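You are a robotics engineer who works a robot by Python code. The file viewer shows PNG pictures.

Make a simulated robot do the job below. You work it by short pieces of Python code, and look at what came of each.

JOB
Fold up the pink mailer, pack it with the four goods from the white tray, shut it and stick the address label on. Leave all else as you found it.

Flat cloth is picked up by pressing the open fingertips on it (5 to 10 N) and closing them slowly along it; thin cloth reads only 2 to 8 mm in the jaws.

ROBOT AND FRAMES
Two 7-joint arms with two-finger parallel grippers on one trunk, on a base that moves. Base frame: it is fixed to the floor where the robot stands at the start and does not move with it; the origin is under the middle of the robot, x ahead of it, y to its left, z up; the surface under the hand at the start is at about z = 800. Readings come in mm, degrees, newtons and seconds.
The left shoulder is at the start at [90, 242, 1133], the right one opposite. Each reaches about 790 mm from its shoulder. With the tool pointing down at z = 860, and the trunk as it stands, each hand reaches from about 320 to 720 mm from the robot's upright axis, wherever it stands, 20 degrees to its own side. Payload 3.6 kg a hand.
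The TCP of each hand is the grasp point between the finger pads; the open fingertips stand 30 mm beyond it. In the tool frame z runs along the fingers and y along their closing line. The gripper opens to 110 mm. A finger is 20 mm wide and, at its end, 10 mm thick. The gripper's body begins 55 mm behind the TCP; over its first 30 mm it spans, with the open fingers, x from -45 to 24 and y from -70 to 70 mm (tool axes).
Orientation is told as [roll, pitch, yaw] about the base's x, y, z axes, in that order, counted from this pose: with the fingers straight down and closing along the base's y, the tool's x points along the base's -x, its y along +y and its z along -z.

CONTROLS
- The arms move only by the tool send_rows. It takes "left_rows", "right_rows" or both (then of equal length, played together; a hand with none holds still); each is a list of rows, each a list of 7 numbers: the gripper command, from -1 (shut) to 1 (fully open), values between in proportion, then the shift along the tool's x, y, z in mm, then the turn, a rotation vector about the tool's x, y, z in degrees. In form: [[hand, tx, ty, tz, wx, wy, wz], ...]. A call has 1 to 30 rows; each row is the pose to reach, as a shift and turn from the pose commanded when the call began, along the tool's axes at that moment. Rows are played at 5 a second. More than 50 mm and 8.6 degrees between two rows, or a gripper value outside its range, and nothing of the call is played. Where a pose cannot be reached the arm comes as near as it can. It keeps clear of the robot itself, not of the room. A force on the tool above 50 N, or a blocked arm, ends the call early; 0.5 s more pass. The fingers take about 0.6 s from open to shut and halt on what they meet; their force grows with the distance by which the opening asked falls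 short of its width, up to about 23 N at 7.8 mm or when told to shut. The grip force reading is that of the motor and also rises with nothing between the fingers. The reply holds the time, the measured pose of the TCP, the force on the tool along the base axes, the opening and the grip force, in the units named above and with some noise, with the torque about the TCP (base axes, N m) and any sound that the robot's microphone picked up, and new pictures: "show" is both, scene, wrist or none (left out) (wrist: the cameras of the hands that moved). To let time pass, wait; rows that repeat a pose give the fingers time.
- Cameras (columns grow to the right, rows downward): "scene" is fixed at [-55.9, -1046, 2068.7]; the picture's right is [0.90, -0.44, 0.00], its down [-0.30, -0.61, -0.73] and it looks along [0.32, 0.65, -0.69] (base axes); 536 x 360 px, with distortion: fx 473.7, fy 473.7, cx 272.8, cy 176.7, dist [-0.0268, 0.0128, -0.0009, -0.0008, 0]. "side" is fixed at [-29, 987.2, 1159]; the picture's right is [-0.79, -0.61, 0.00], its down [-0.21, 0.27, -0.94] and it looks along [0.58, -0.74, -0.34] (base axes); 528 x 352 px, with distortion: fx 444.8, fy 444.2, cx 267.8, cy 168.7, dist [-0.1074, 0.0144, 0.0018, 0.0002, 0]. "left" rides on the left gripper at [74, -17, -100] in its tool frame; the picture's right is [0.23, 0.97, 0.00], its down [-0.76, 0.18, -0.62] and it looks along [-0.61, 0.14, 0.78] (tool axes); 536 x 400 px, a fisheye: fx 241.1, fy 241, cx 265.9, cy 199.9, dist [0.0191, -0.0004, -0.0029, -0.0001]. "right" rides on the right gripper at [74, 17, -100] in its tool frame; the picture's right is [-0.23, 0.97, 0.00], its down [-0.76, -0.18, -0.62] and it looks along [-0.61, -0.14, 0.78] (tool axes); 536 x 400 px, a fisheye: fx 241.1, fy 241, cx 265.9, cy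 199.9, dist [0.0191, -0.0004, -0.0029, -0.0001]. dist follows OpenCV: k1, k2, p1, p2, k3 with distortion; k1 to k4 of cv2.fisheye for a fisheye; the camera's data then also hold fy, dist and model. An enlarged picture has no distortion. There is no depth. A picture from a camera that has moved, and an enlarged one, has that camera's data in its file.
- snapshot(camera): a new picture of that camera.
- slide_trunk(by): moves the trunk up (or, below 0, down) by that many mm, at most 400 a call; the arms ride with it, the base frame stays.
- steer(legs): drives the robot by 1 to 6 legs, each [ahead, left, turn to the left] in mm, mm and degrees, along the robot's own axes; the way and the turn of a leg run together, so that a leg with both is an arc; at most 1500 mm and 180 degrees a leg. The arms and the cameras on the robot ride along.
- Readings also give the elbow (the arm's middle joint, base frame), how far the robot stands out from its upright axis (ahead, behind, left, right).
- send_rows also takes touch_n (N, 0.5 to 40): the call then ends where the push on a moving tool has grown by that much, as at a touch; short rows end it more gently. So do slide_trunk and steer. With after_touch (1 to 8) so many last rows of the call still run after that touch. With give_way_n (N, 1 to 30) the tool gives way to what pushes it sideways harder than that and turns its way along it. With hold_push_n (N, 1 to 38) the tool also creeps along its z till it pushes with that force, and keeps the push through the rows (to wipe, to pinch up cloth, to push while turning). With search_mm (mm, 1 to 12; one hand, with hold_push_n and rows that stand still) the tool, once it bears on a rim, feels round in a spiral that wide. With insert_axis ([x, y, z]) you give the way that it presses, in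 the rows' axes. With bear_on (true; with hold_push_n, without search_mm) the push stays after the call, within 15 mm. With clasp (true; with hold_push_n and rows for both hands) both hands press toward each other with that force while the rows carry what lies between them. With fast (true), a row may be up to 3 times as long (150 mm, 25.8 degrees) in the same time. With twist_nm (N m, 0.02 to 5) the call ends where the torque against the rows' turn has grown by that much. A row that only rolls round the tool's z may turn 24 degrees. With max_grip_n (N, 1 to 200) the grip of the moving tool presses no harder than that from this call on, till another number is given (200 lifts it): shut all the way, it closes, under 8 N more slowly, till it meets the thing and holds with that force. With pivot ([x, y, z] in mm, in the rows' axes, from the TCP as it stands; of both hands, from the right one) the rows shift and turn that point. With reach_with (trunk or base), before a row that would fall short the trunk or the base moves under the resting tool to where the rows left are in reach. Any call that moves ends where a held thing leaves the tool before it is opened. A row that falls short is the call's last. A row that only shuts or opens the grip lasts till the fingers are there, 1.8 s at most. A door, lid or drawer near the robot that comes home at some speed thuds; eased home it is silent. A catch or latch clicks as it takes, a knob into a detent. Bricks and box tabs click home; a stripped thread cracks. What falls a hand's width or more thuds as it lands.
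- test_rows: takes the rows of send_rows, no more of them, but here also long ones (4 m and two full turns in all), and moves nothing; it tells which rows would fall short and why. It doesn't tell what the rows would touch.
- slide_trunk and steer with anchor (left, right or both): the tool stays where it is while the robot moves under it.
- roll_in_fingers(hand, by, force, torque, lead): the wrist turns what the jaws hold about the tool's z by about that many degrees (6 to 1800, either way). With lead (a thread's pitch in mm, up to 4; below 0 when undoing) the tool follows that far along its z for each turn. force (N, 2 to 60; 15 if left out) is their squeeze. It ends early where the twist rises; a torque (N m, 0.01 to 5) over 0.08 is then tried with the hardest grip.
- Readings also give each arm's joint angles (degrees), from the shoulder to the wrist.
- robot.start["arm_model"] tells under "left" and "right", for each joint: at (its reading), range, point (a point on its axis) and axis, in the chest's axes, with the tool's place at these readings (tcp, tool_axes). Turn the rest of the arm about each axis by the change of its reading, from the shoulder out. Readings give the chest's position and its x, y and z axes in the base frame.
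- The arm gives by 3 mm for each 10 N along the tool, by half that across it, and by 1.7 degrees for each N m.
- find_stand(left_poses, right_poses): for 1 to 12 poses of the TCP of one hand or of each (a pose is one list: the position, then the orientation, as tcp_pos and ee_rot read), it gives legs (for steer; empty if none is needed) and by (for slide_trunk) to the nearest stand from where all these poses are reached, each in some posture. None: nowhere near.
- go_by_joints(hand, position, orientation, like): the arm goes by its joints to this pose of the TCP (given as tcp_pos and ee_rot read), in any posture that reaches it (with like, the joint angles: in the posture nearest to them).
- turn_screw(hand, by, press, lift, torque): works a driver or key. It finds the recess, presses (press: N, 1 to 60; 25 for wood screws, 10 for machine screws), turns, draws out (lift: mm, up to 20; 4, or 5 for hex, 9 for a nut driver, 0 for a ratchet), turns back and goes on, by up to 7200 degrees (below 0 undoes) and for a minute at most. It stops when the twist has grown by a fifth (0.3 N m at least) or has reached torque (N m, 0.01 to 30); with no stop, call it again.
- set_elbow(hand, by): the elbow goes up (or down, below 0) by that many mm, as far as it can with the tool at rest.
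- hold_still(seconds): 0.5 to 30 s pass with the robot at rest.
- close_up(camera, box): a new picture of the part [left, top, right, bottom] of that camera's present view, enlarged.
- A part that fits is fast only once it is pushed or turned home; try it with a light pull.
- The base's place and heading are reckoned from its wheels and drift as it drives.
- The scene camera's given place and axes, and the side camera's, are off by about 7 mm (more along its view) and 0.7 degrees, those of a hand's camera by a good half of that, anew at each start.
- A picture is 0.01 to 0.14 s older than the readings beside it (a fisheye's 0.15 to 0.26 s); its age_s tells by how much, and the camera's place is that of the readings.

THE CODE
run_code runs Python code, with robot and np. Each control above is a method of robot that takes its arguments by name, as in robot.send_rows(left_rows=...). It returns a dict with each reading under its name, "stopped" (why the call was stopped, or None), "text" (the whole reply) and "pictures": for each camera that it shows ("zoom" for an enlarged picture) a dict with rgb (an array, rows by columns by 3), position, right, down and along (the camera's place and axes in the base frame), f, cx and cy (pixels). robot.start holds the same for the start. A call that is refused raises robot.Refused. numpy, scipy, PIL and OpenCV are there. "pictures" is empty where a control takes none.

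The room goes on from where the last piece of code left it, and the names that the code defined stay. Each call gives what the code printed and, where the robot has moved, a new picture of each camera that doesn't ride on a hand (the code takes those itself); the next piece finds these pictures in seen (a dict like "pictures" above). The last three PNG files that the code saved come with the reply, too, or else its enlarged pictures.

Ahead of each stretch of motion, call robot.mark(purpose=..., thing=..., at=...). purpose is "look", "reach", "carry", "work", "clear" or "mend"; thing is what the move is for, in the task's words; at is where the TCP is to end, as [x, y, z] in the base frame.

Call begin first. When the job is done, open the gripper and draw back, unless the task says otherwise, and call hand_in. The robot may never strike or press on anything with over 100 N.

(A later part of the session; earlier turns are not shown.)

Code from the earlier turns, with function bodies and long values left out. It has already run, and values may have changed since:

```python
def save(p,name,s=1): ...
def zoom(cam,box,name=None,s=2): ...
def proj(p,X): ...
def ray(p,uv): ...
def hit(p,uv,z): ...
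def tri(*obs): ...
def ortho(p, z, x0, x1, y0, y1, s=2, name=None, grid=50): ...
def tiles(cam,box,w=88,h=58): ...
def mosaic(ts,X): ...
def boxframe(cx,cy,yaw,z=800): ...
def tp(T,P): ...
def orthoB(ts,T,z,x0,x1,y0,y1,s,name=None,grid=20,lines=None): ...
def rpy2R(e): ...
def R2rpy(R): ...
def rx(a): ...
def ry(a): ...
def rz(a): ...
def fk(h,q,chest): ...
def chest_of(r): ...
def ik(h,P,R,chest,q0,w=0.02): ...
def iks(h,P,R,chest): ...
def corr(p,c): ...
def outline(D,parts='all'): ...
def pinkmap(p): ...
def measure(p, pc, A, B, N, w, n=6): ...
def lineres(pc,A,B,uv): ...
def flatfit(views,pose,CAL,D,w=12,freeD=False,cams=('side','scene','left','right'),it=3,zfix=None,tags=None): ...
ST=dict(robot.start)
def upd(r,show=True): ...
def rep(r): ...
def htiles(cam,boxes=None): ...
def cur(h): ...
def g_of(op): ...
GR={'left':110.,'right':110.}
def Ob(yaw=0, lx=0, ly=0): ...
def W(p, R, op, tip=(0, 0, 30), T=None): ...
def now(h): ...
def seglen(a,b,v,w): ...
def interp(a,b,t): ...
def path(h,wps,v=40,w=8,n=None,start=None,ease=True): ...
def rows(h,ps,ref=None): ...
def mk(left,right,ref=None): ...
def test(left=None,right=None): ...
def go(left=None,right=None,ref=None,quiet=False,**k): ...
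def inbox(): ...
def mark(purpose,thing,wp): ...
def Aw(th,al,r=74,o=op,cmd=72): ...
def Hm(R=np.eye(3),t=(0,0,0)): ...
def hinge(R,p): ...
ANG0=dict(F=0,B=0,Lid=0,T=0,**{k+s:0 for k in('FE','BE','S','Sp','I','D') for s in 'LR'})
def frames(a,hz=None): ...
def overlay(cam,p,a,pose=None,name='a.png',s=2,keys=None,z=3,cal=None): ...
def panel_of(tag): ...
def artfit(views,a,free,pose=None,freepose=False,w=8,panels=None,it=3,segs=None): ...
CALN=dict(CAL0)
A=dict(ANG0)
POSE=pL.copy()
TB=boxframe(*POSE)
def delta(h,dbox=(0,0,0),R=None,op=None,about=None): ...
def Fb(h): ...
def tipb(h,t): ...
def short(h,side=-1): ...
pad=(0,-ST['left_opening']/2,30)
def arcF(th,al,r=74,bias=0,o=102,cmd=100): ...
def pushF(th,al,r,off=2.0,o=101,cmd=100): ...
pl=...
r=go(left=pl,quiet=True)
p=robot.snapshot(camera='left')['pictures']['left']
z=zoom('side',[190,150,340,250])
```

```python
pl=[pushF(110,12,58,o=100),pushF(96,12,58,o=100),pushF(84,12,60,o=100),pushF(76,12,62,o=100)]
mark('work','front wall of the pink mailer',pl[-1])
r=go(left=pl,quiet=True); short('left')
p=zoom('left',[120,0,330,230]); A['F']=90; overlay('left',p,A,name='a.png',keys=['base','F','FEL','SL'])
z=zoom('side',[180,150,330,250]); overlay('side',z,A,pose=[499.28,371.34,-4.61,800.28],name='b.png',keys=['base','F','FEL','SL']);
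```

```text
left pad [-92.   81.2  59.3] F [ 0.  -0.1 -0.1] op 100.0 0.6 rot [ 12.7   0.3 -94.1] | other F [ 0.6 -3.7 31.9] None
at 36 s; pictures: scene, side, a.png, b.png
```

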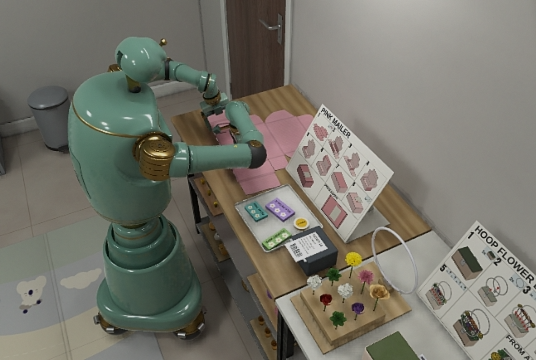

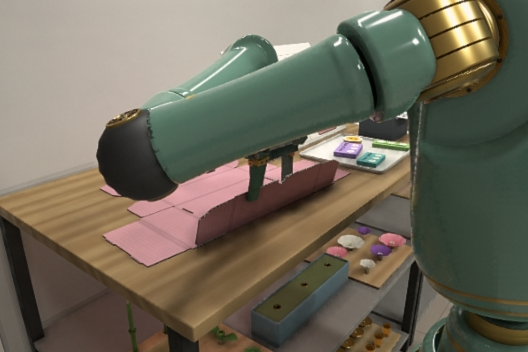

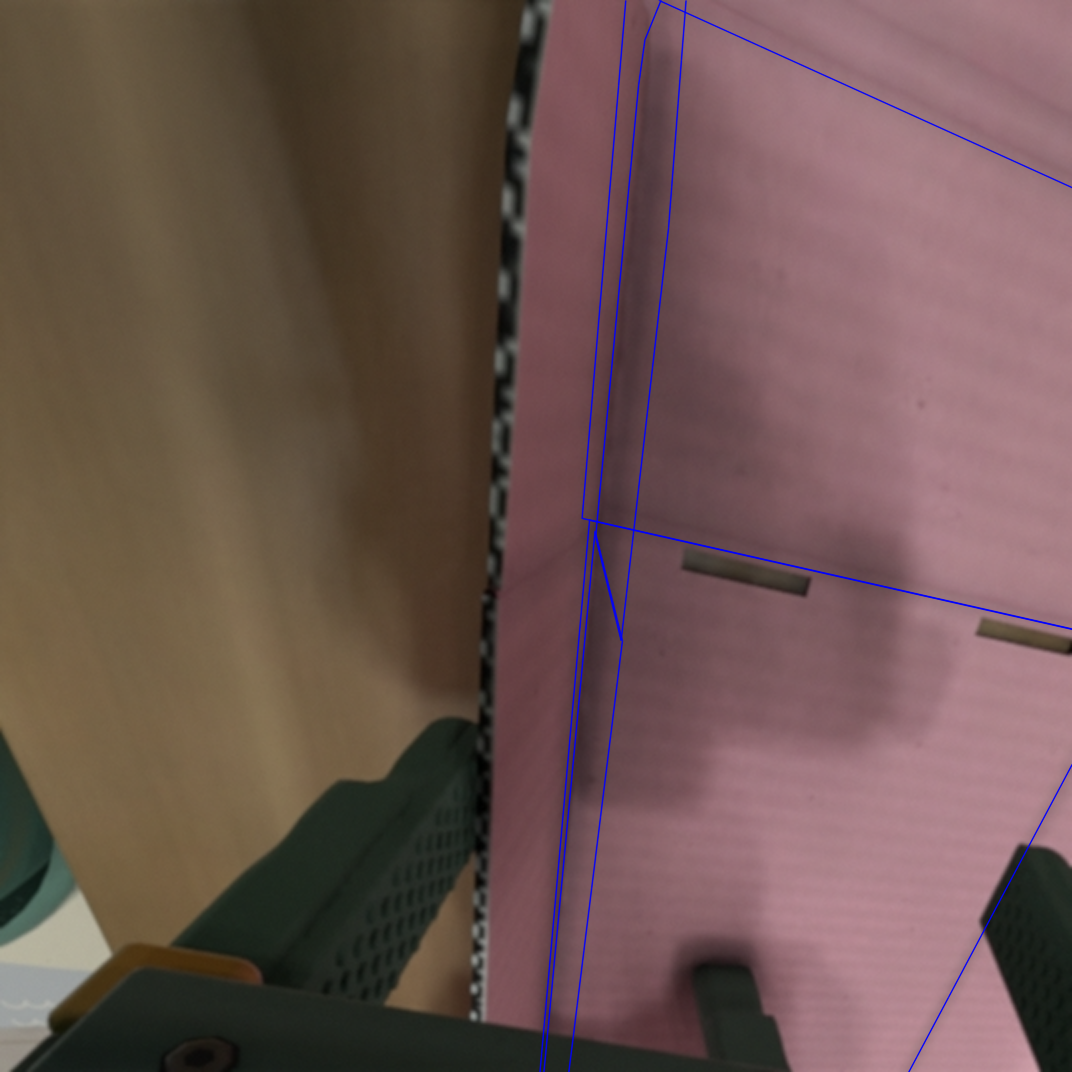

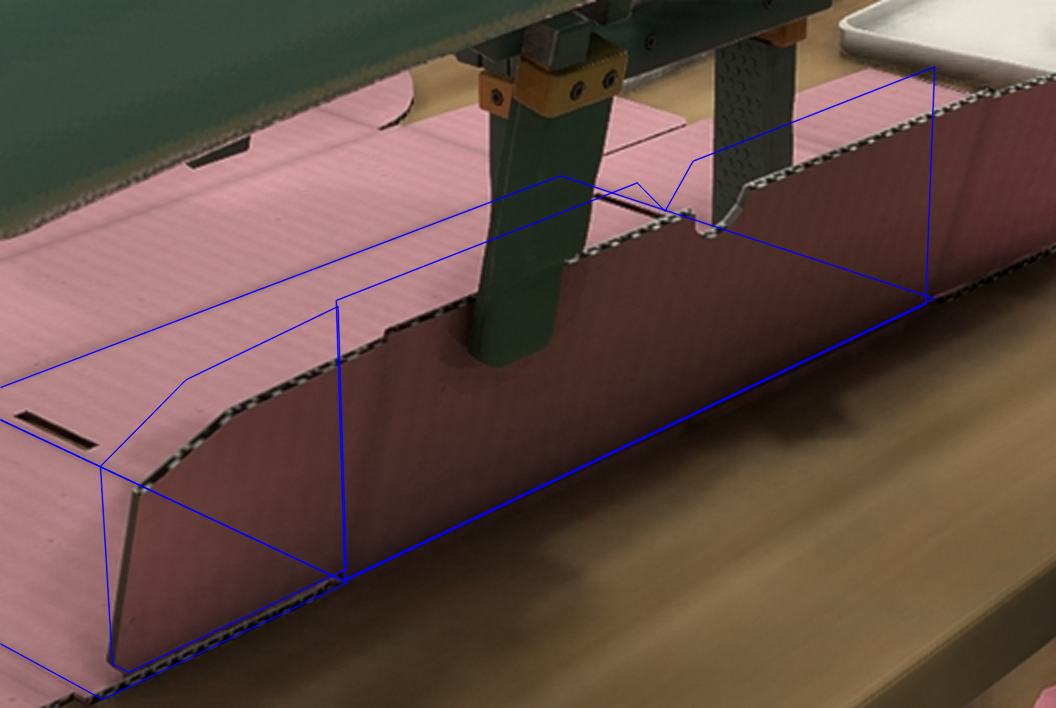

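```python
PS=np.array([499.28,371.34,-4.61,800.28])  # blank's pose in the side camera's own frame
def segsF(z=3):
    S=[]
    for s,n in((1,'L'),(-1,'R')):
        S.append((np.array([-150,s*16,z]),np.array([-150,s*112,z]),np.array([-1.,0,0]),'F'))
        S.append((np.array([-148.1,s*120,z]),np.array([-145.3,s*158,z]),np.array([-1.,0,0]),'FE'+n))
    return S
pl=[pushF(68,14,62,o=100),pushF(60,16,62,o=100)]
r=go(left=pl,quiet=True); short('left')
p=zoom('left',[120,0,330,230]); z=zoom('side',[180,170,280,255])
im=None
for th in (65,70,75):
    A['F']=th; 
    pc=corr(z,CALN['side']); print(th,proj(pc,tp(boxframe(*PS)@frames(A)['F'],[-150,116.8,3]))*2)
A['F']=70
overlay('left',p,A,name='a.png',keys=['base','F','FEL','SL'],s=1.5); overlay('side',z,A,pose=PS,name='b.png',keys=['base','F','FEL','SL']);
```

```text
left pad [-108.1   82.    54.3] F [-1.6  0.9 -0.3] op 100.0 0.4 rot [ 16.3  -0.2 -94.5] | other F [ 0.4 -1.6 32.7] None
65 [619.9 258.2]
70 [598.1 238.7]
75 [575.9 221.5]
at 37 s; pictures: scene, side, a.png, b.png
```

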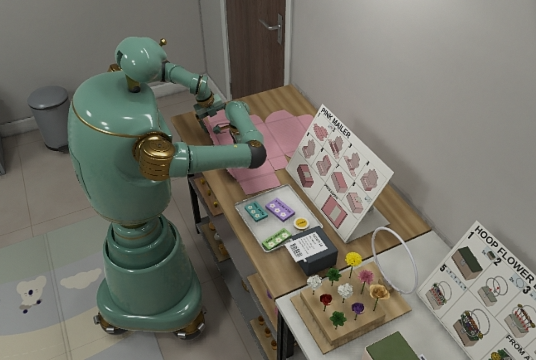

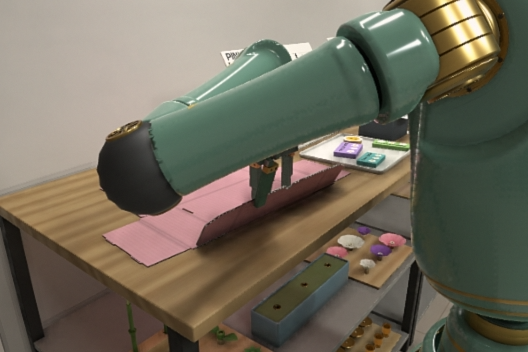

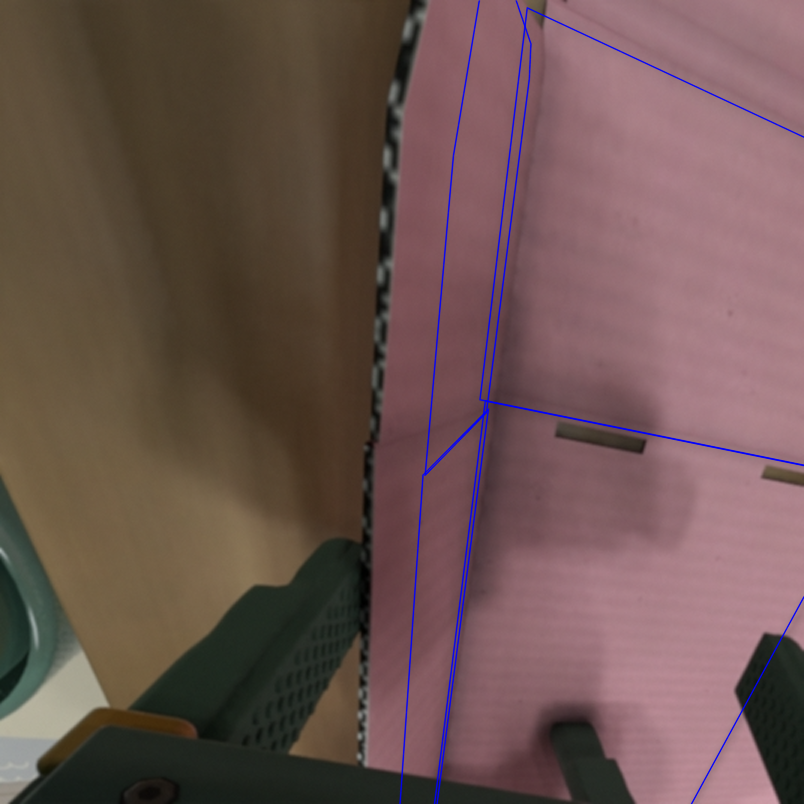

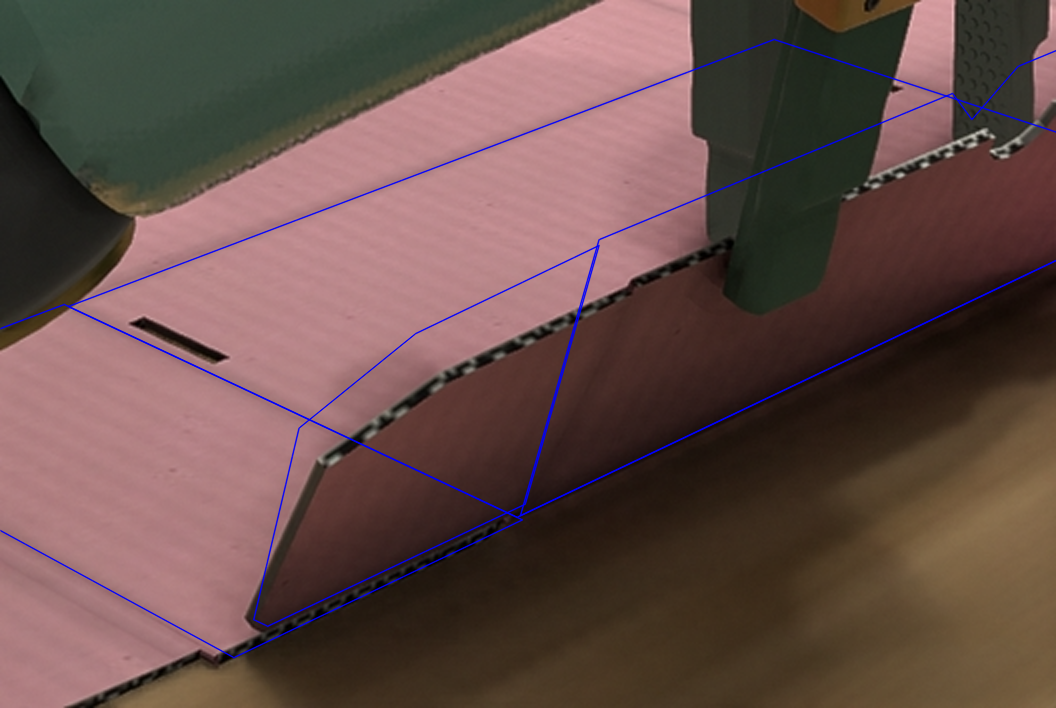

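```python
pl=[pushF(50,20,65,o=100),pushF(40,24,68,o=100),pushF(30,26,71,o=100)]
r=go(left=pl,quiet=True); short('left')
p=zoom('left',[120,0,330,230]); z=zoom('side',[180,180,280,265])
A['F']=45
for th in (25,30,35,40,45,50):
    A['F']=th; pc=corr(z,CALN['side']); print(th,proj(pc,tp(boxframe(*PS)@frames(A)['F'],[-150,116.8,3]))*2)
A['F']=40
overlay('left',p,A,name='a.png',keys=['base','F','FEL','SL'],s=1.5); overlay('side',z,A,pose=PS,name='b.png',keys=['base','F','FEL','SL']);
```

```text
left pad [-140.7   81.9   36.8] F [ 0.   0.  -0.4] op 99.9 0.1 rot [ 24.9   0.1 -94.3] | other F [ 0.1 -2.8 31.2] None
25 [756.8 395. ]
30 [744.9 363.5]
35 [731.2 332.5]
40 [715.9 302.5]
45 [699.  273.6]
50 [680.7 246.2]
at 39 s; pictures: scene, side, a.png, b.png
```

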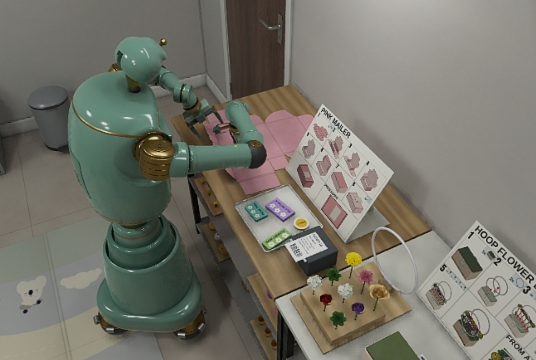

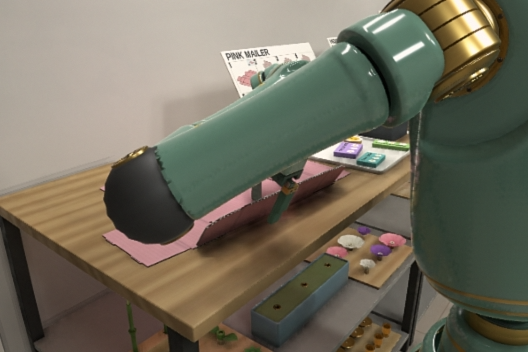

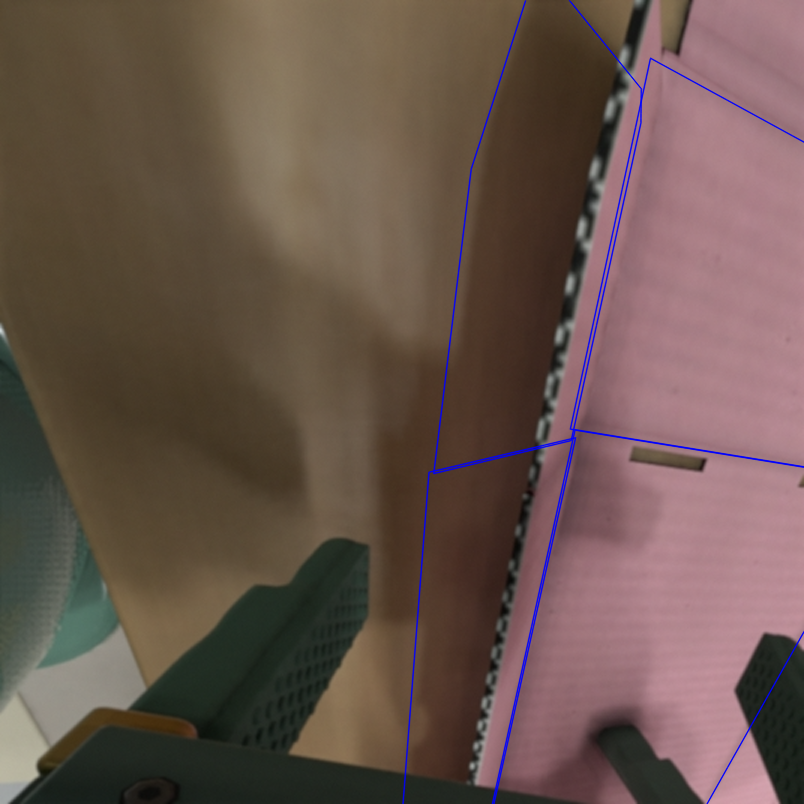

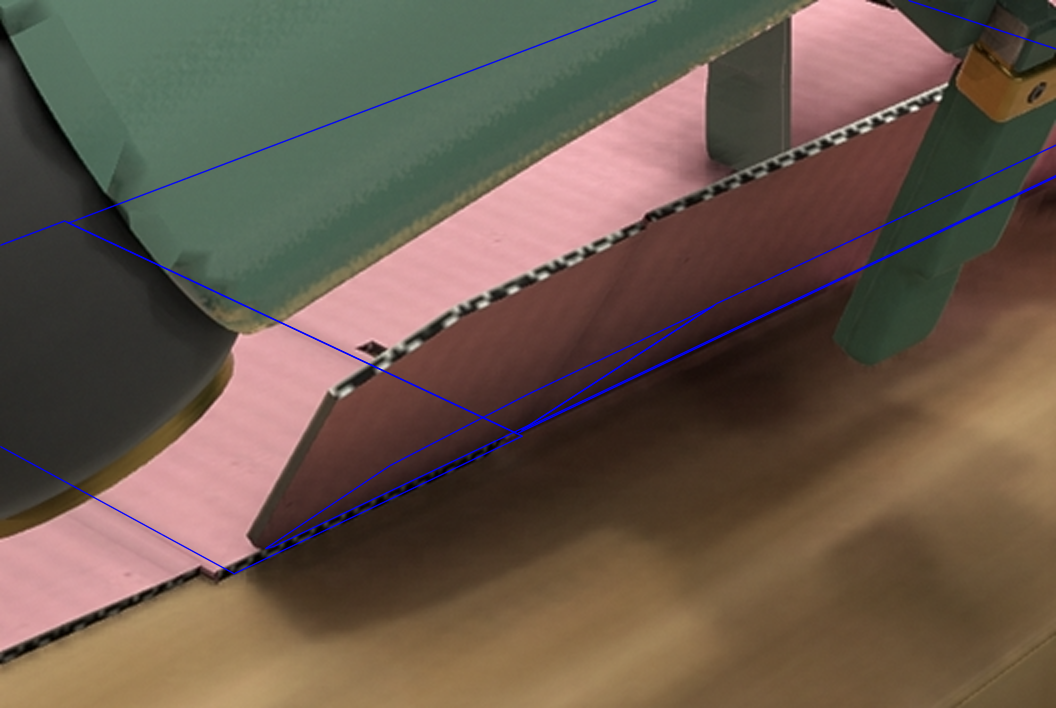

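```python
def hold_at(h,p,R,op,n=28,lift=8,thing='pink mailer (hold its base down)',v=30):
    w=W((p[0],p[1],3+lift),R,op); P,Rc=cur(h)
    mark('reach',thing,W((p[0],p[1],3),R,op))
    return [(P+[0,0,lift+8],Rc,GR[h]),w]
mark('reach','pink mailer (hold its base down)',W((22,-58,3),Ob(),80))
# the pressed hand's command lies about 9 mm below its measured place
P,Rc=cur('right')
r=go(right=[(P+[0,0,17],Rc,80),W((2,-58,22),Ob(),80),W((22,-58,18),Ob(),80)])
r=go(right=[W((22,-58,4),Ob(),80)],hold_push_n=28,bear_on=True)
pl=path('left',[pushF(45,22,64,o=100),pushF(62,20,61,o=100)]+[pushF(t,a,60,o=100) for t,a in[(75,18),(90,16),(105,14),(120,12),(135,10),(150,9)]],v=16)
mark('work','front wall of the pink mailer',pl[-1])
r=go(left=pl,quiet=True); short('left')
z=zoom('side',[180,165,300,260]); A['F']=150; overlay('side',z,A,pose=PS,name='b.png',keys=['base','F','FEL','SL']);
```

```text
l [403.6 467.6 885.6] [ 24.8   0.1 -94.2] F [-0.3 -0.2 -0.8] T [-0.01, 0.03, 0.0] op 99.9 0.0 q [  61   49  -69  146   85 -126   34]
r [520.3 316.6 836.2] [ 0.1  0.4 -4.1] F [ 1.1 -0.8 -0.3] T [0.02, 0.0, 0.01] op 80.3 0.0 q [  87    6  -90   81  108 -104  111]
clock: 40.4 |right joints allow a turn about the tool's z of: [70.0, -280.0]
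  tips in box: ('l', array([-92.5,  82.9,  57.9])) ('r', array([ 22.7, -58.7,   5.7]))
l [402.1 468.4 884.9] [ 24.9   0.1 -94.3] F [ 0.1 -0.6  0.1] T [0.01, 0.01, 0.04] op 99.9 0.1 q [  61   49  -69  146   85 -126   34]
r [519.6 317.6 832.8] [ 0.  -0.2 -4.1] F [-0.8 -1.6 12.2] T [0.01, 0.05, -0.01] op 80.5 1.1 q [  87    6  -90   80  107 -103  111]
clock: 41.0 |right joints allow a turn about the tool's z of: [70.0, -280.0]
  tips in box: ('l', array([-94. ,  83.6,  57.2])) ('r', array([ 22.2, -57.9,   2.3]))
left pad [-31.2  80.8  38.4] F [-4.6  1.5  9.5] op 100.8 2.1 rot [  8.9  -0.2 -94.5] | other F [ 0.2 -4.6 27.2] None
at 44 s; pictures: scene, side, b.png
```

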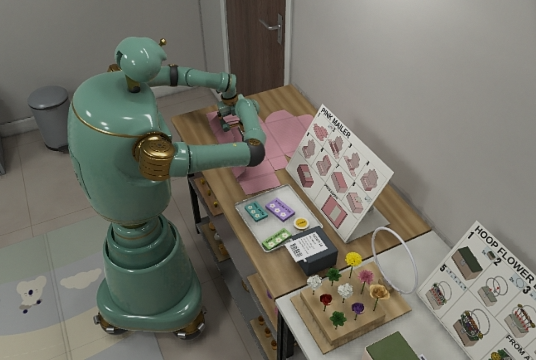

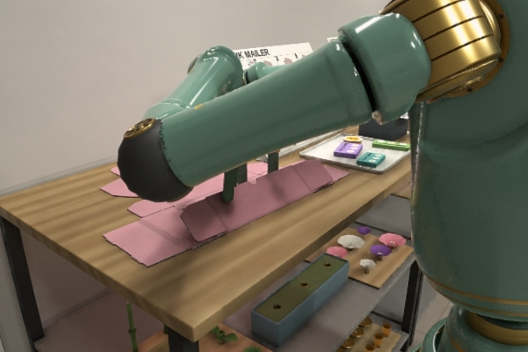

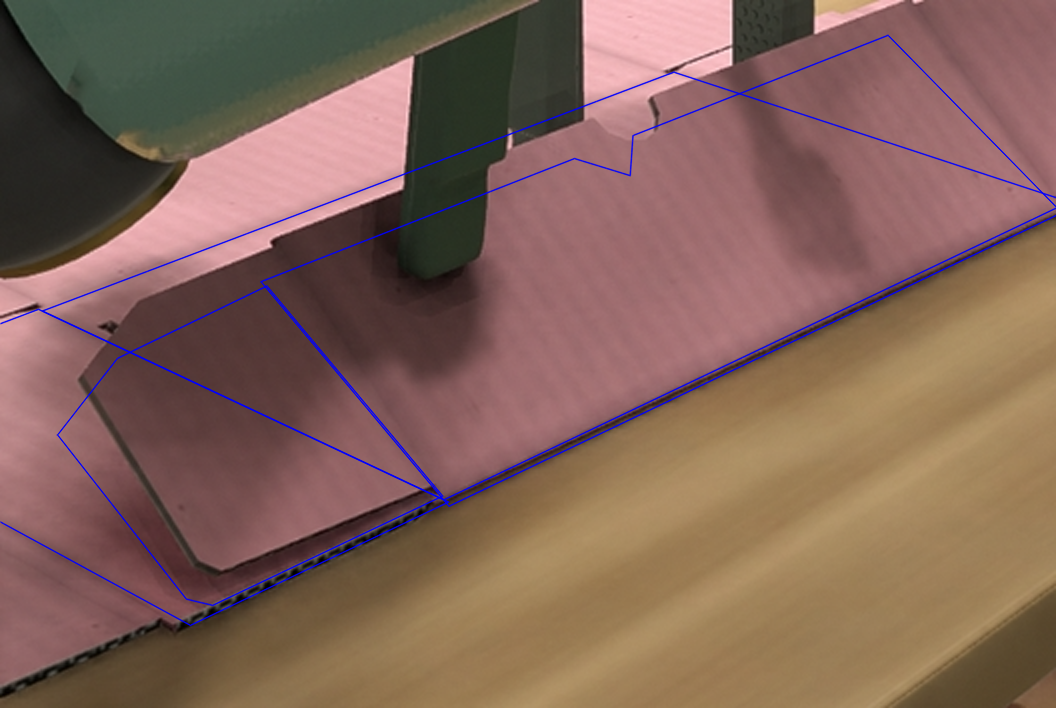

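```python
z0=z
def fitpt(cam,p,uv,panel,pt,key,a,rng,pose=None,s=2):
    pc=corr(p,CALN[cam]); best=None; b=dict(a)
    for th in np.arange(rng[0],rng[1],.25):
        b[key]=th; e=np.linalg.norm((proj(pc,tp(boxframe(*(POSE if pose is None else pose))@frames(b)[panel],pt))+.5)*s-.5-np.array(uv))
        if best is None or e<best[1]: best=(th,round(float(e),1))
    return best
print('peak',fitpt('side',z0,(272,240),'F',[-150,116.8,0],'F',A,(100,170),PS))
pl=path('left',[pushF(t,a,rr,o=100) for t,a,rr in[(125,10,60),(105,12,60),(85,14,62),(62,16,66)]],v=22)
mark('clear','front wall of the pink mailer',pl[-1])
r=go(left=pl,quiet=True); short('left')
z=zoom('side',[180,165,300,260]); A['F']=75; overlay('side',z,A,pose=PS,name='b.png',keys=['base','F','FEL','SL']);
p=zoom('left',[120,0,330,230]); overlay('left',p,A,name='a.png',keys=['base','F','FEL','SL'],s=1.5);
```

```text
peak (np.float64(141.5), 9.7)
left pad [-104.5   83.1   52.2] F [-0.3 -0.2 -0.8] op 100.2 0.0 rot [ 17.2   0.2 -94.7] | other F [-1.2 -4.4 27.8] None
at 46 s; pictures: scene, side, b.png, a.png
```

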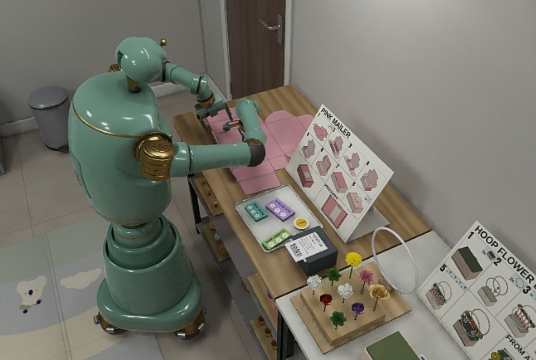

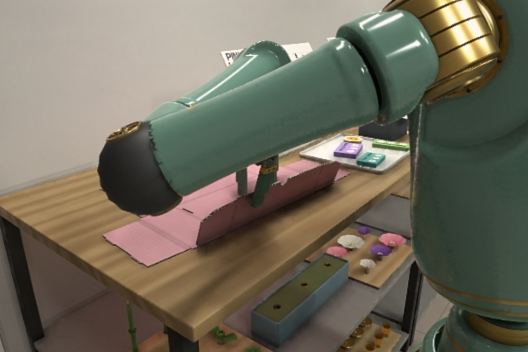

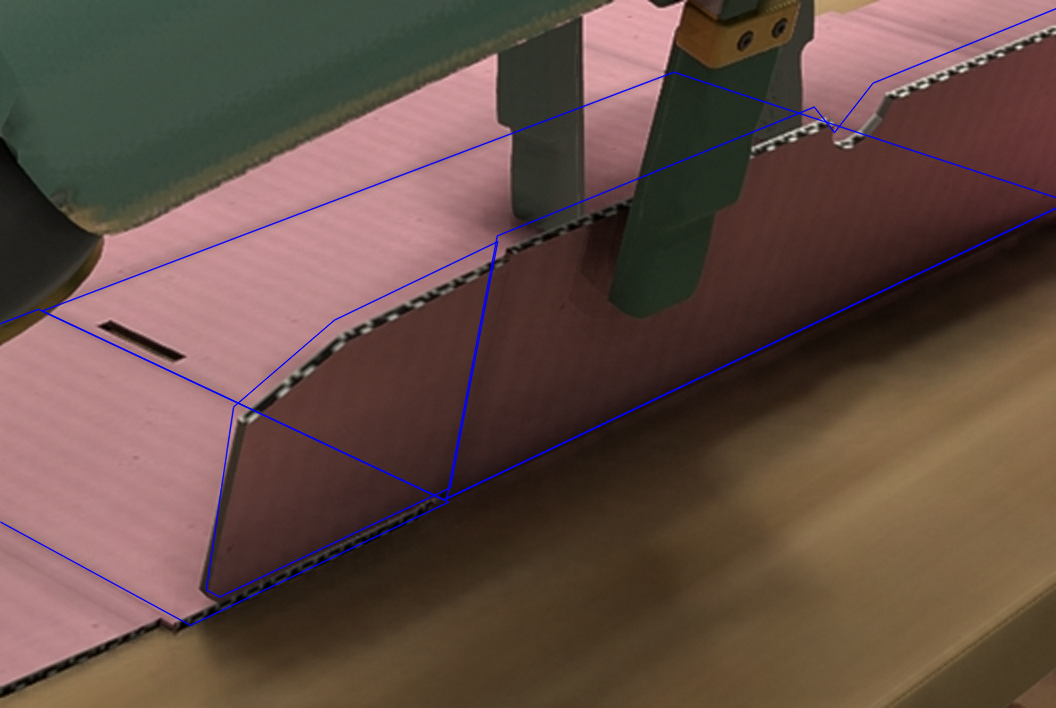

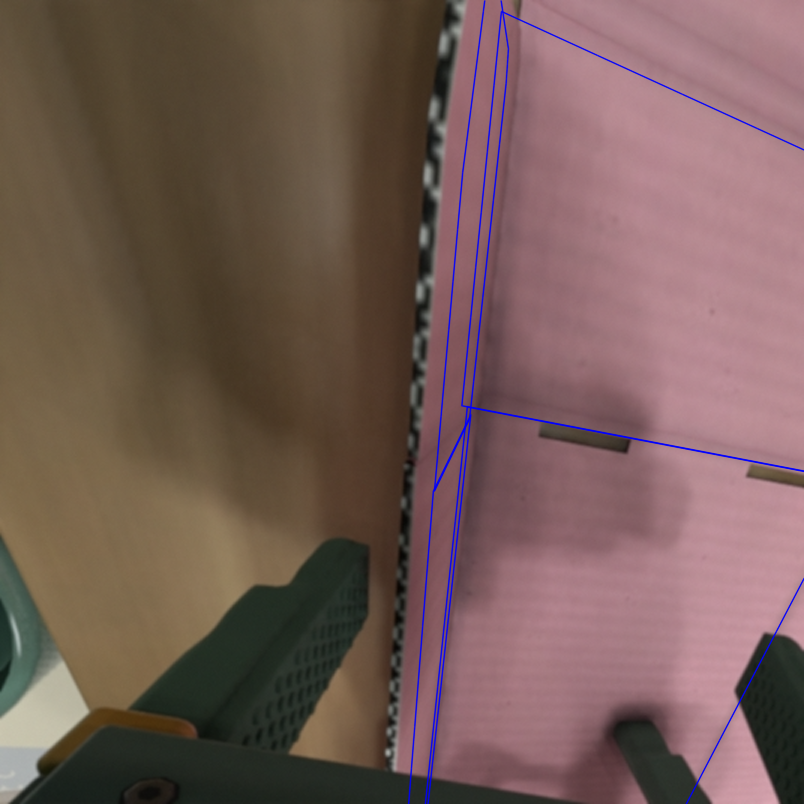

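```python
A['F']=71
def pose6(w): return [float(x) for x in w[0]]+[float(x) for x in R2rpy(w[1])]
def page(th,phi,psi,yaw180=True,u=242,v=38,op=0,lid=0):
    # pinch on the left dust flap: wall at th, flap at phi, fingers skewed by psi toward the tuck
    a=dict(ANG0); a['B']=th; a['Lid']=lid; a['DL']=phi; G=frames(a)['DL']
    z=np.array([np.sin(np.radians(psi)),-np.cos(np.radians(psi)),0]); y=np.array([0,0,1. if yaw180 else -1.]); R=np.array([np.cross(y,z),y,z]).T
    return W(tp(G,[u,108.2+v,1.5]),G[:3,:3]@R,op,(0,0,0))
lift0=W((240,174,0),Ob(0,-2.5,0),90,(0,45,30))
print(robot.find_stand(left_poses=[pose6(lift0)])['text'])
ch=chest_of(ST); ch=(ch[0],ry(-1.2)@ch[1])
for y180 in (False,True):
  print('camera far side' if y180 else 'camera hinge side')
  for th,phi,psi in [(0,50,20),(30,40,20),(60,25,10),(90,10,0),(120,-5,0),(140,-10,0)]:
    w=page(th,phi,psi,y180,v=50); print(th,w[0],w[1][:,0],[ (np.round(q).astype(int).tolist(),fk('left',q,ch)[2][3]) for q in iks('left',w[0],w[1],ch)])
print(ST['trunk travel left (down, up)'])
```

```text
legs: [[0.0, 0.0, -30.0]]
by: -200.0
camera hinge side
0 [754.1 498.3 840.3] [-1.  -0.1 -0.3] []
30 [716.3 507.4 912.8] [-0.7 -0.2 -0.7] [([57, 19, -11, 55, 103, -75, 0], array([326. , 632.4, 953.4])), ([99, 34, -127, 55, -140, -43, -57], array([ 361.1,  692.4, 1115.6])), ([82, 39, -87, 55, -33, 42, 128], array([ 340.1,  708. , 1056.6]))]
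60 [654.1 519.2 956.3] [-0.4 -0.1 -0.9] [([50, 15, 7, 62, 122, -99, -18], array([305.1, 623.1, 925.2])), ([94, 45, -116, 62, -135, -65, -78], array([ 327.9,  737.2, 1098.5])), ([63, 43, -53, 62, -46, 65, 96], array([ 297.2,  730.1, 1002.2]))]
90 [581.2 528.8 968. ] [-0.  0. -1.] [([46, 21, 4, 67, 147, -119, -34], array([285.5, 650.3, 919. ])), ([93, 50, -112, 67, -138, -84, -95], array([ 306.9,  759.5, 1096.9])), ([59, 46, -49, 67, -53, 87, 61], array([276.3, 747.6, 997.8]))]
120 [510.9 534.8 947.9] [ 0.5 -0.  -0.9] [([90, 55, -109, 72, -146, -96, -119], array([ 288.9,  774.7, 1090.8])), ([59, 52, -57, 72, -55, 101, 21], array([ 259.1,  768.8, 1010.2]))]
140 [468.6 537.5 915.4] [ 0.8 -0.1 -0.6] [([59, 59, -67, 81, -51, 95, -2], array([ 236.4,  791.4, 1026.5]))]
camera far side
0 [754.1 498.3 840.3] [1.  0.1 0.3] []
30 [716.3 507.4 912.8] [0.7 0.2 0.7] [([69, 35, -57, 55, 138, -51, 166], array([ 329. ,  695.9, 1010.5])), ([69, 35, -58, 55, -67, 50, -40], array([ 329.2,  696.5, 1011.8])), ([100, 34, -130, 55, -137, -43, 121], array([ 362.5,  690.3, 1118.9]))]
60 [654.1 519.2 956.3] [0.4 0.1 0.9] [([51, 28, -15, 62, 138, -82, 152], array([294.4, 676.6, 944. ])), ([59, 40, -43, 62, -57, 68, -80], array([294.6, 720.5, 985.6])), ([94, 45, -117, 62, -134, -65, 102], array([ 328.5,  736.7, 1100.1]))]
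90 [581.2 528.8 968. ] [ 0. -0.  1.] [([46, 28, -7, 67, 152, -109, 137], array([278.1, 680. , 930.3])), ([53, 42, -36, 67, -64, 91, -115], array([273.8, 734.5, 976.8])), ([93, 50, -113, 67, -138, -85, 85], array([ 307.5,  759.2, 1098.4]))]
120 [510.9 534.8 947.9] [-0.5  0.   0.9] [([47, 45, -32, 72, -75, 109, -153], array([251.2, 744.3, 965.1])), ([91, 54, -112, 72, -144, -97, 60], array([ 290.9,  773.7, 1094.9])), ([104, 49, -136, 72, -9, 100, 170], array([ 312.1,  757.8, 1131.4]))]
140 [468.6 537.5 915.4] [-0.8  0.1  0.6] [([92, 59, -116, 81, -152, -90, 35], array([ 270.7,  790. , 1097.8])), ([88, 60, -110, 81, -29, 90, 164], array([ 265.5,  792.1, 1088.9]))]
[-252.0, 511.0]
at 46 s; pictures: scene, side
```

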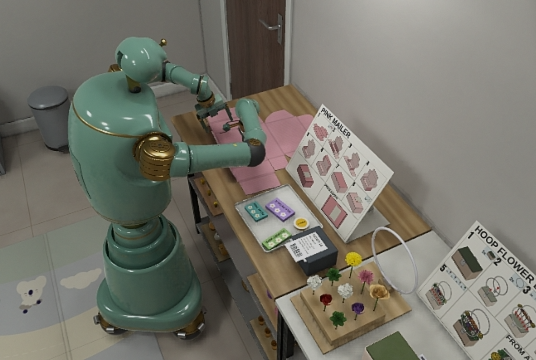

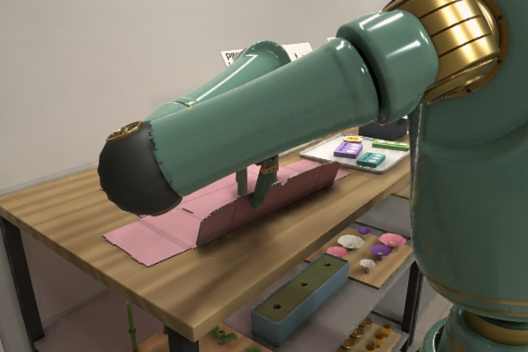

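```python
def earF(phi,s=1,thw=78,r=54,u=22,op=100,extra=0):
    # one finger pushes a front ear; s=+1 left hand/ear, -1 right
    ph=np.radians(phi); G=frames({**ANG0,'F':thw})['F']
    # flat coords: x=-76-u along the wall, y outward, z inward
    q=np.array([-76-u,s*(116.3+r*np.cos(ph)+(1.5+extra)*np.sin(ph)),1.5+r*np.sin(ph)-(1.5+extra)*np.cos(ph)])
    back=np.clip((phi-80)/20,0,1)*10   # the pushing corner goes from the pad side to the finger's back
    R=Ob(-90*s,0,-(90-thw))
    return W(tp(G,q),R,op,(-10,-s*(op/2+back),30))
print(tp(np.linalg.inv(TB),earF(0)[0]+earF(0)[1]@[0,-50,30]))
w0=earF(0,thw=72,extra=9)
wps=[W((-122,120,42),Ob(-90,0,-17),100,(0,-50,30)),w0]
arc=[earF(p,thw=t) for p,t in[(5,75),(20,78),(35,78),(50,78),(65,78),(80,78),(100,78),(115,78),(130,78),(145,78),(158,78)]]
test(left=wps+arc)
for w in wps+arc: print(tp(np.linalg.inv(TB),w[0]+w[1]@[0,-55,30]),end=' ')
```

```text
[-82.  180.3  22.7]
TEST every row is in reach
[-126.8  120.    40.5] [-97.5 180.3  17.6] [-83.4 180.2  22.3] [-68.8 177.6  25.5] [-56.4 171.4  28.2] [-45.9 162.2  30.4] [-38.2 150.5  32. ] [-33.7 137.2  33. ] [-23.4 118.4  35.2] [-27.2 104.8  34.4] [-34.3  92.7  32.9] [-44.2  82.9  30.8] [-54.5  76.8  28.6]
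at 46 s; pictures: scene, side
```

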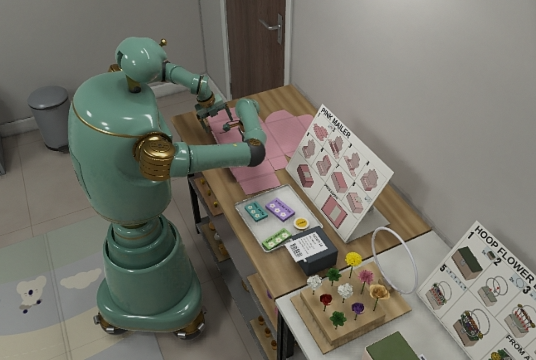

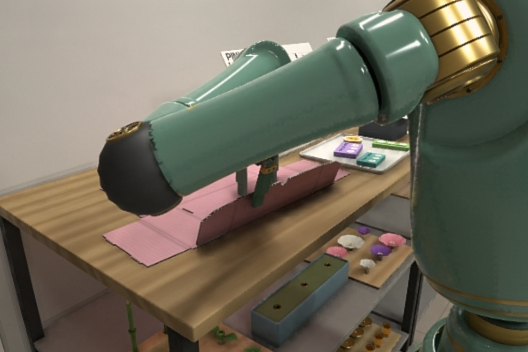

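```python
mark('reach','front left ear of the pink mailer',w0)
r=go(left=path('left',[W((-112,120,42),Ob(-90,0,-17),100,(0,-50,30)),w0],v=35),quiet=True)
mark('work','front left ear of the pink mailer',arc[-1])
r=go(left=path('left',arc,v=14),quiet=True); short('left')
r=upd(robot.hold_still(seconds=6),False); short('left')
p=zoom('left',[130,30,370,270]); A['FEL']=150; overlay('left',p,A,name='a.png',keys=['base','F','FEL','SL'],s=2);
z=zoom('side',[180,165,300,260]); overlay('side',z,A,pose=PS,name='b.png',keys=['base','F','FEL','SL']);
```

```text
left pad [-49.8  76.4  27.8] F [1.4 0.5 1.5] op 100.0 0.0 rot [ 12.5  -0.1 -94.3] | other F [-1.7 -4.4 27.1] None
left pad [-49.7  76.5  27.8] F [-0.2 -0.   1.1] op 100.0 0.0 rot [ 12.4  -0.2 -94.3] | other F [-1.1 -4.4 29.1] None
at 56 s; pictures: scene, side, a.png, b.png
```

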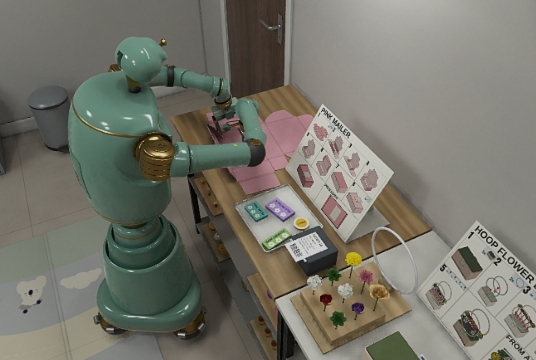

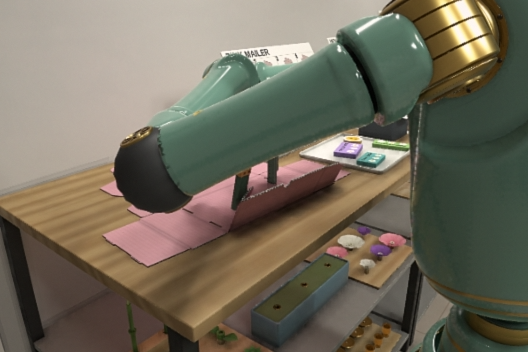

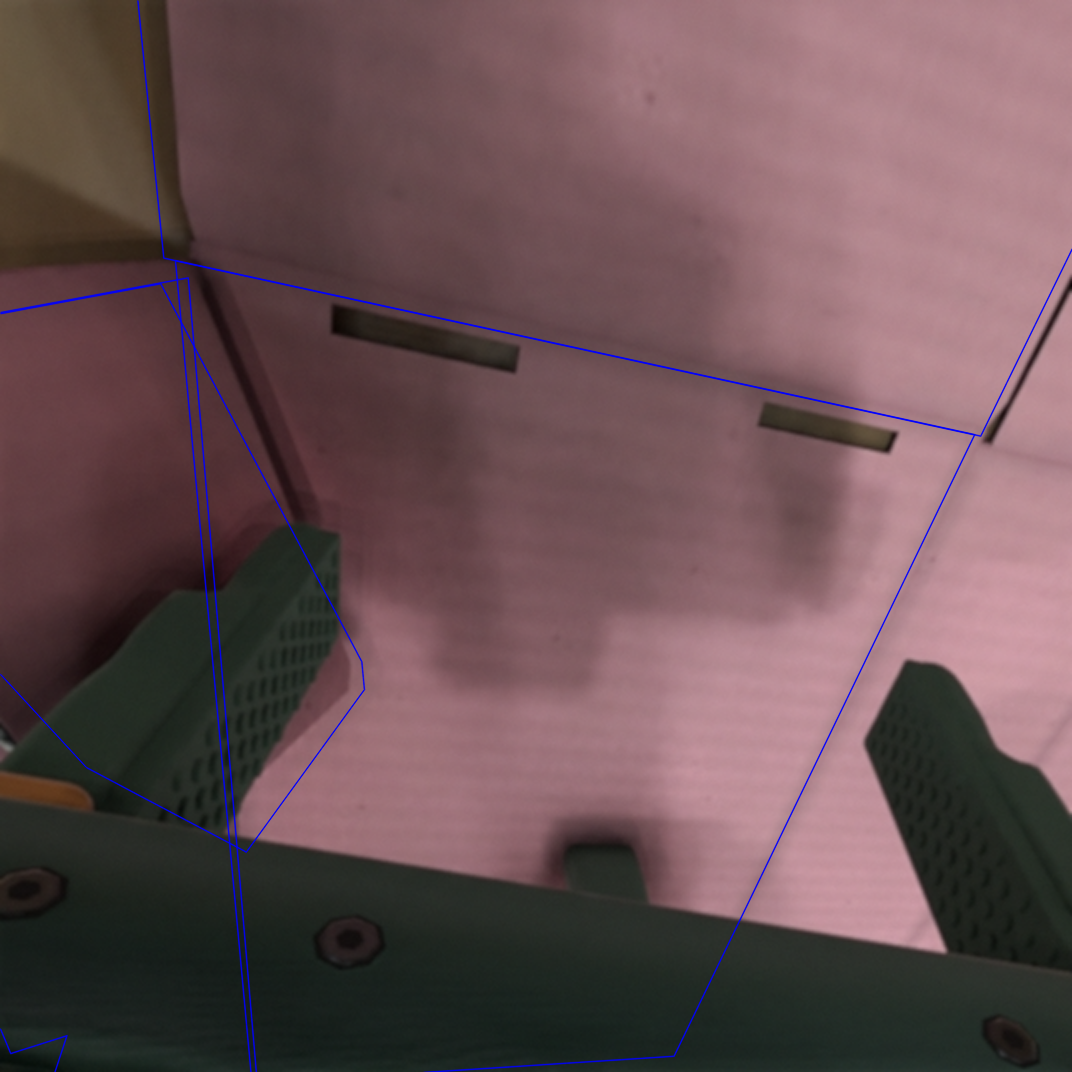

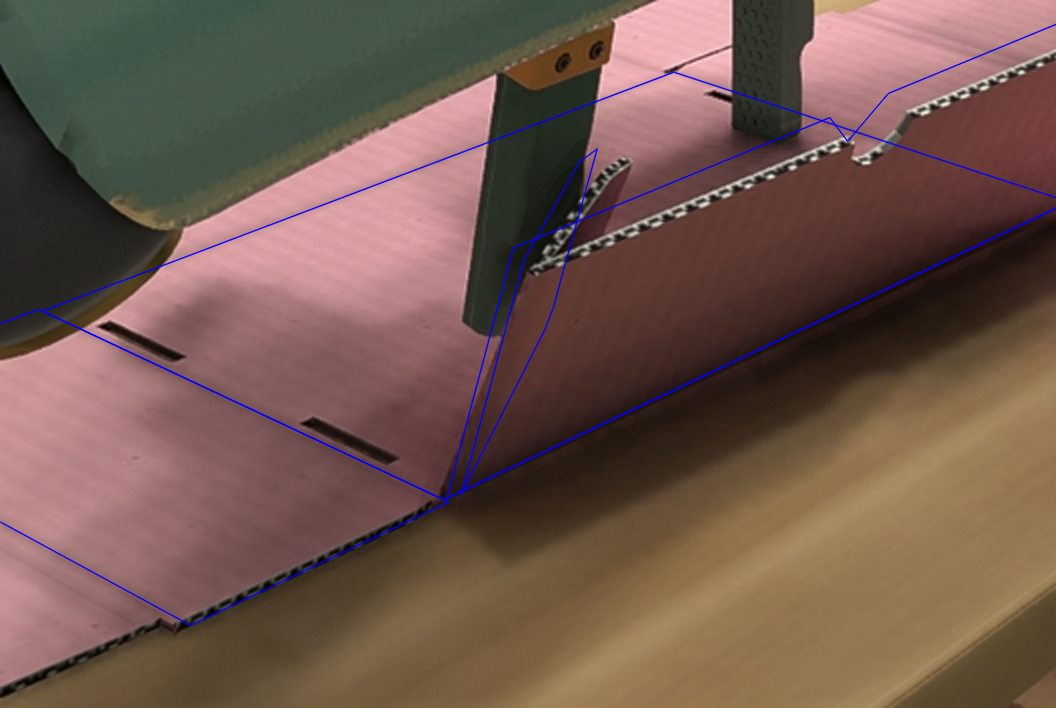

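```python
def padW(y,z,al,x,op,s=1,cmd=None,ly=0):
    return W((x,s*y,z),Ob(0,-s*al,ly),op if cmd is None else cmd,(0,s*op/2,30))
back=[earF(135,u=30),earF(110,u=42),earF(85,u=56),earF(68,u=72),earF(62,u=88)]
mark('clear','front left ear of the pink mailer',back[-1])
pre=padW(194,14,3,107,96)
pl=path('left',back,v=25)
r=go(left=pl,quiet=True)
mark('reach','back left ear of the pink mailer',pre)
mid=W((70,160,85),Ob(-45,0,-4),98)
r=go(left=path('left',[mid,pre],v=40))
SLOT=[]
for sx in(1,-1):
  for s in(1,-1):
    SLOT+=[(np.array([sx*28,s*110.7,3.]),np.array([sx*53,s*110.7,3.]),np.array([0,s*1.,0]),'base'),(np.array([sx*28,s*115.1,3.]),np.array([sx*53,s*115.1,3.]),np.array([0,-s*1.,0]),'base')]
V6=htiles('left',[[100,0,300,200],[250,0,450,200],[100,100,300,280],[280,100,480,280]])
_,pL=artfit(V6,A,[],freepose=True,panels=['BEL','IL','DL','T','BER','IR'])
p=robot.snapshot(camera='left')['pictures']['left']; A['FEL']=77; overlay('left',p,A,pose=pL,name='a.png',s=2);
z=zoom('side',[150,150,300,260]); overlay('side',z,A,pose=PS,name='b.png',keys=['base','F','FEL','SL']);
```

```text
l [620.7 515.5 845.1] [-2.9  0.4 -4.6] F [0.3 0.4 0.5] T [-0.02, -0.01, 0.0] op 96.9 0.0 q [  80   32  -69   73  108 -110   68]
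r [519.6 317.8 832.7] [ 0.  -0.3 -4.1] F [-1.5 -4.9 27.8] T [-0.05, 0.1, -0.03] op 80.4 0.8 q [  87    6  -90   80  108 -104  111]
clock: 61.1 |left joints allow a turn about the tool's z of: [230.0, -110.0]
  tips in box: ('l', array([107.5, 145.7,  14.6])) ('r', array([ 22.2, -57.7,   2.2]))
n 41 med 0.35 {} [506.35, 372.0, -4.11, 800.5]
at 61 s; pictures: scene, side, a.png, b.png
```

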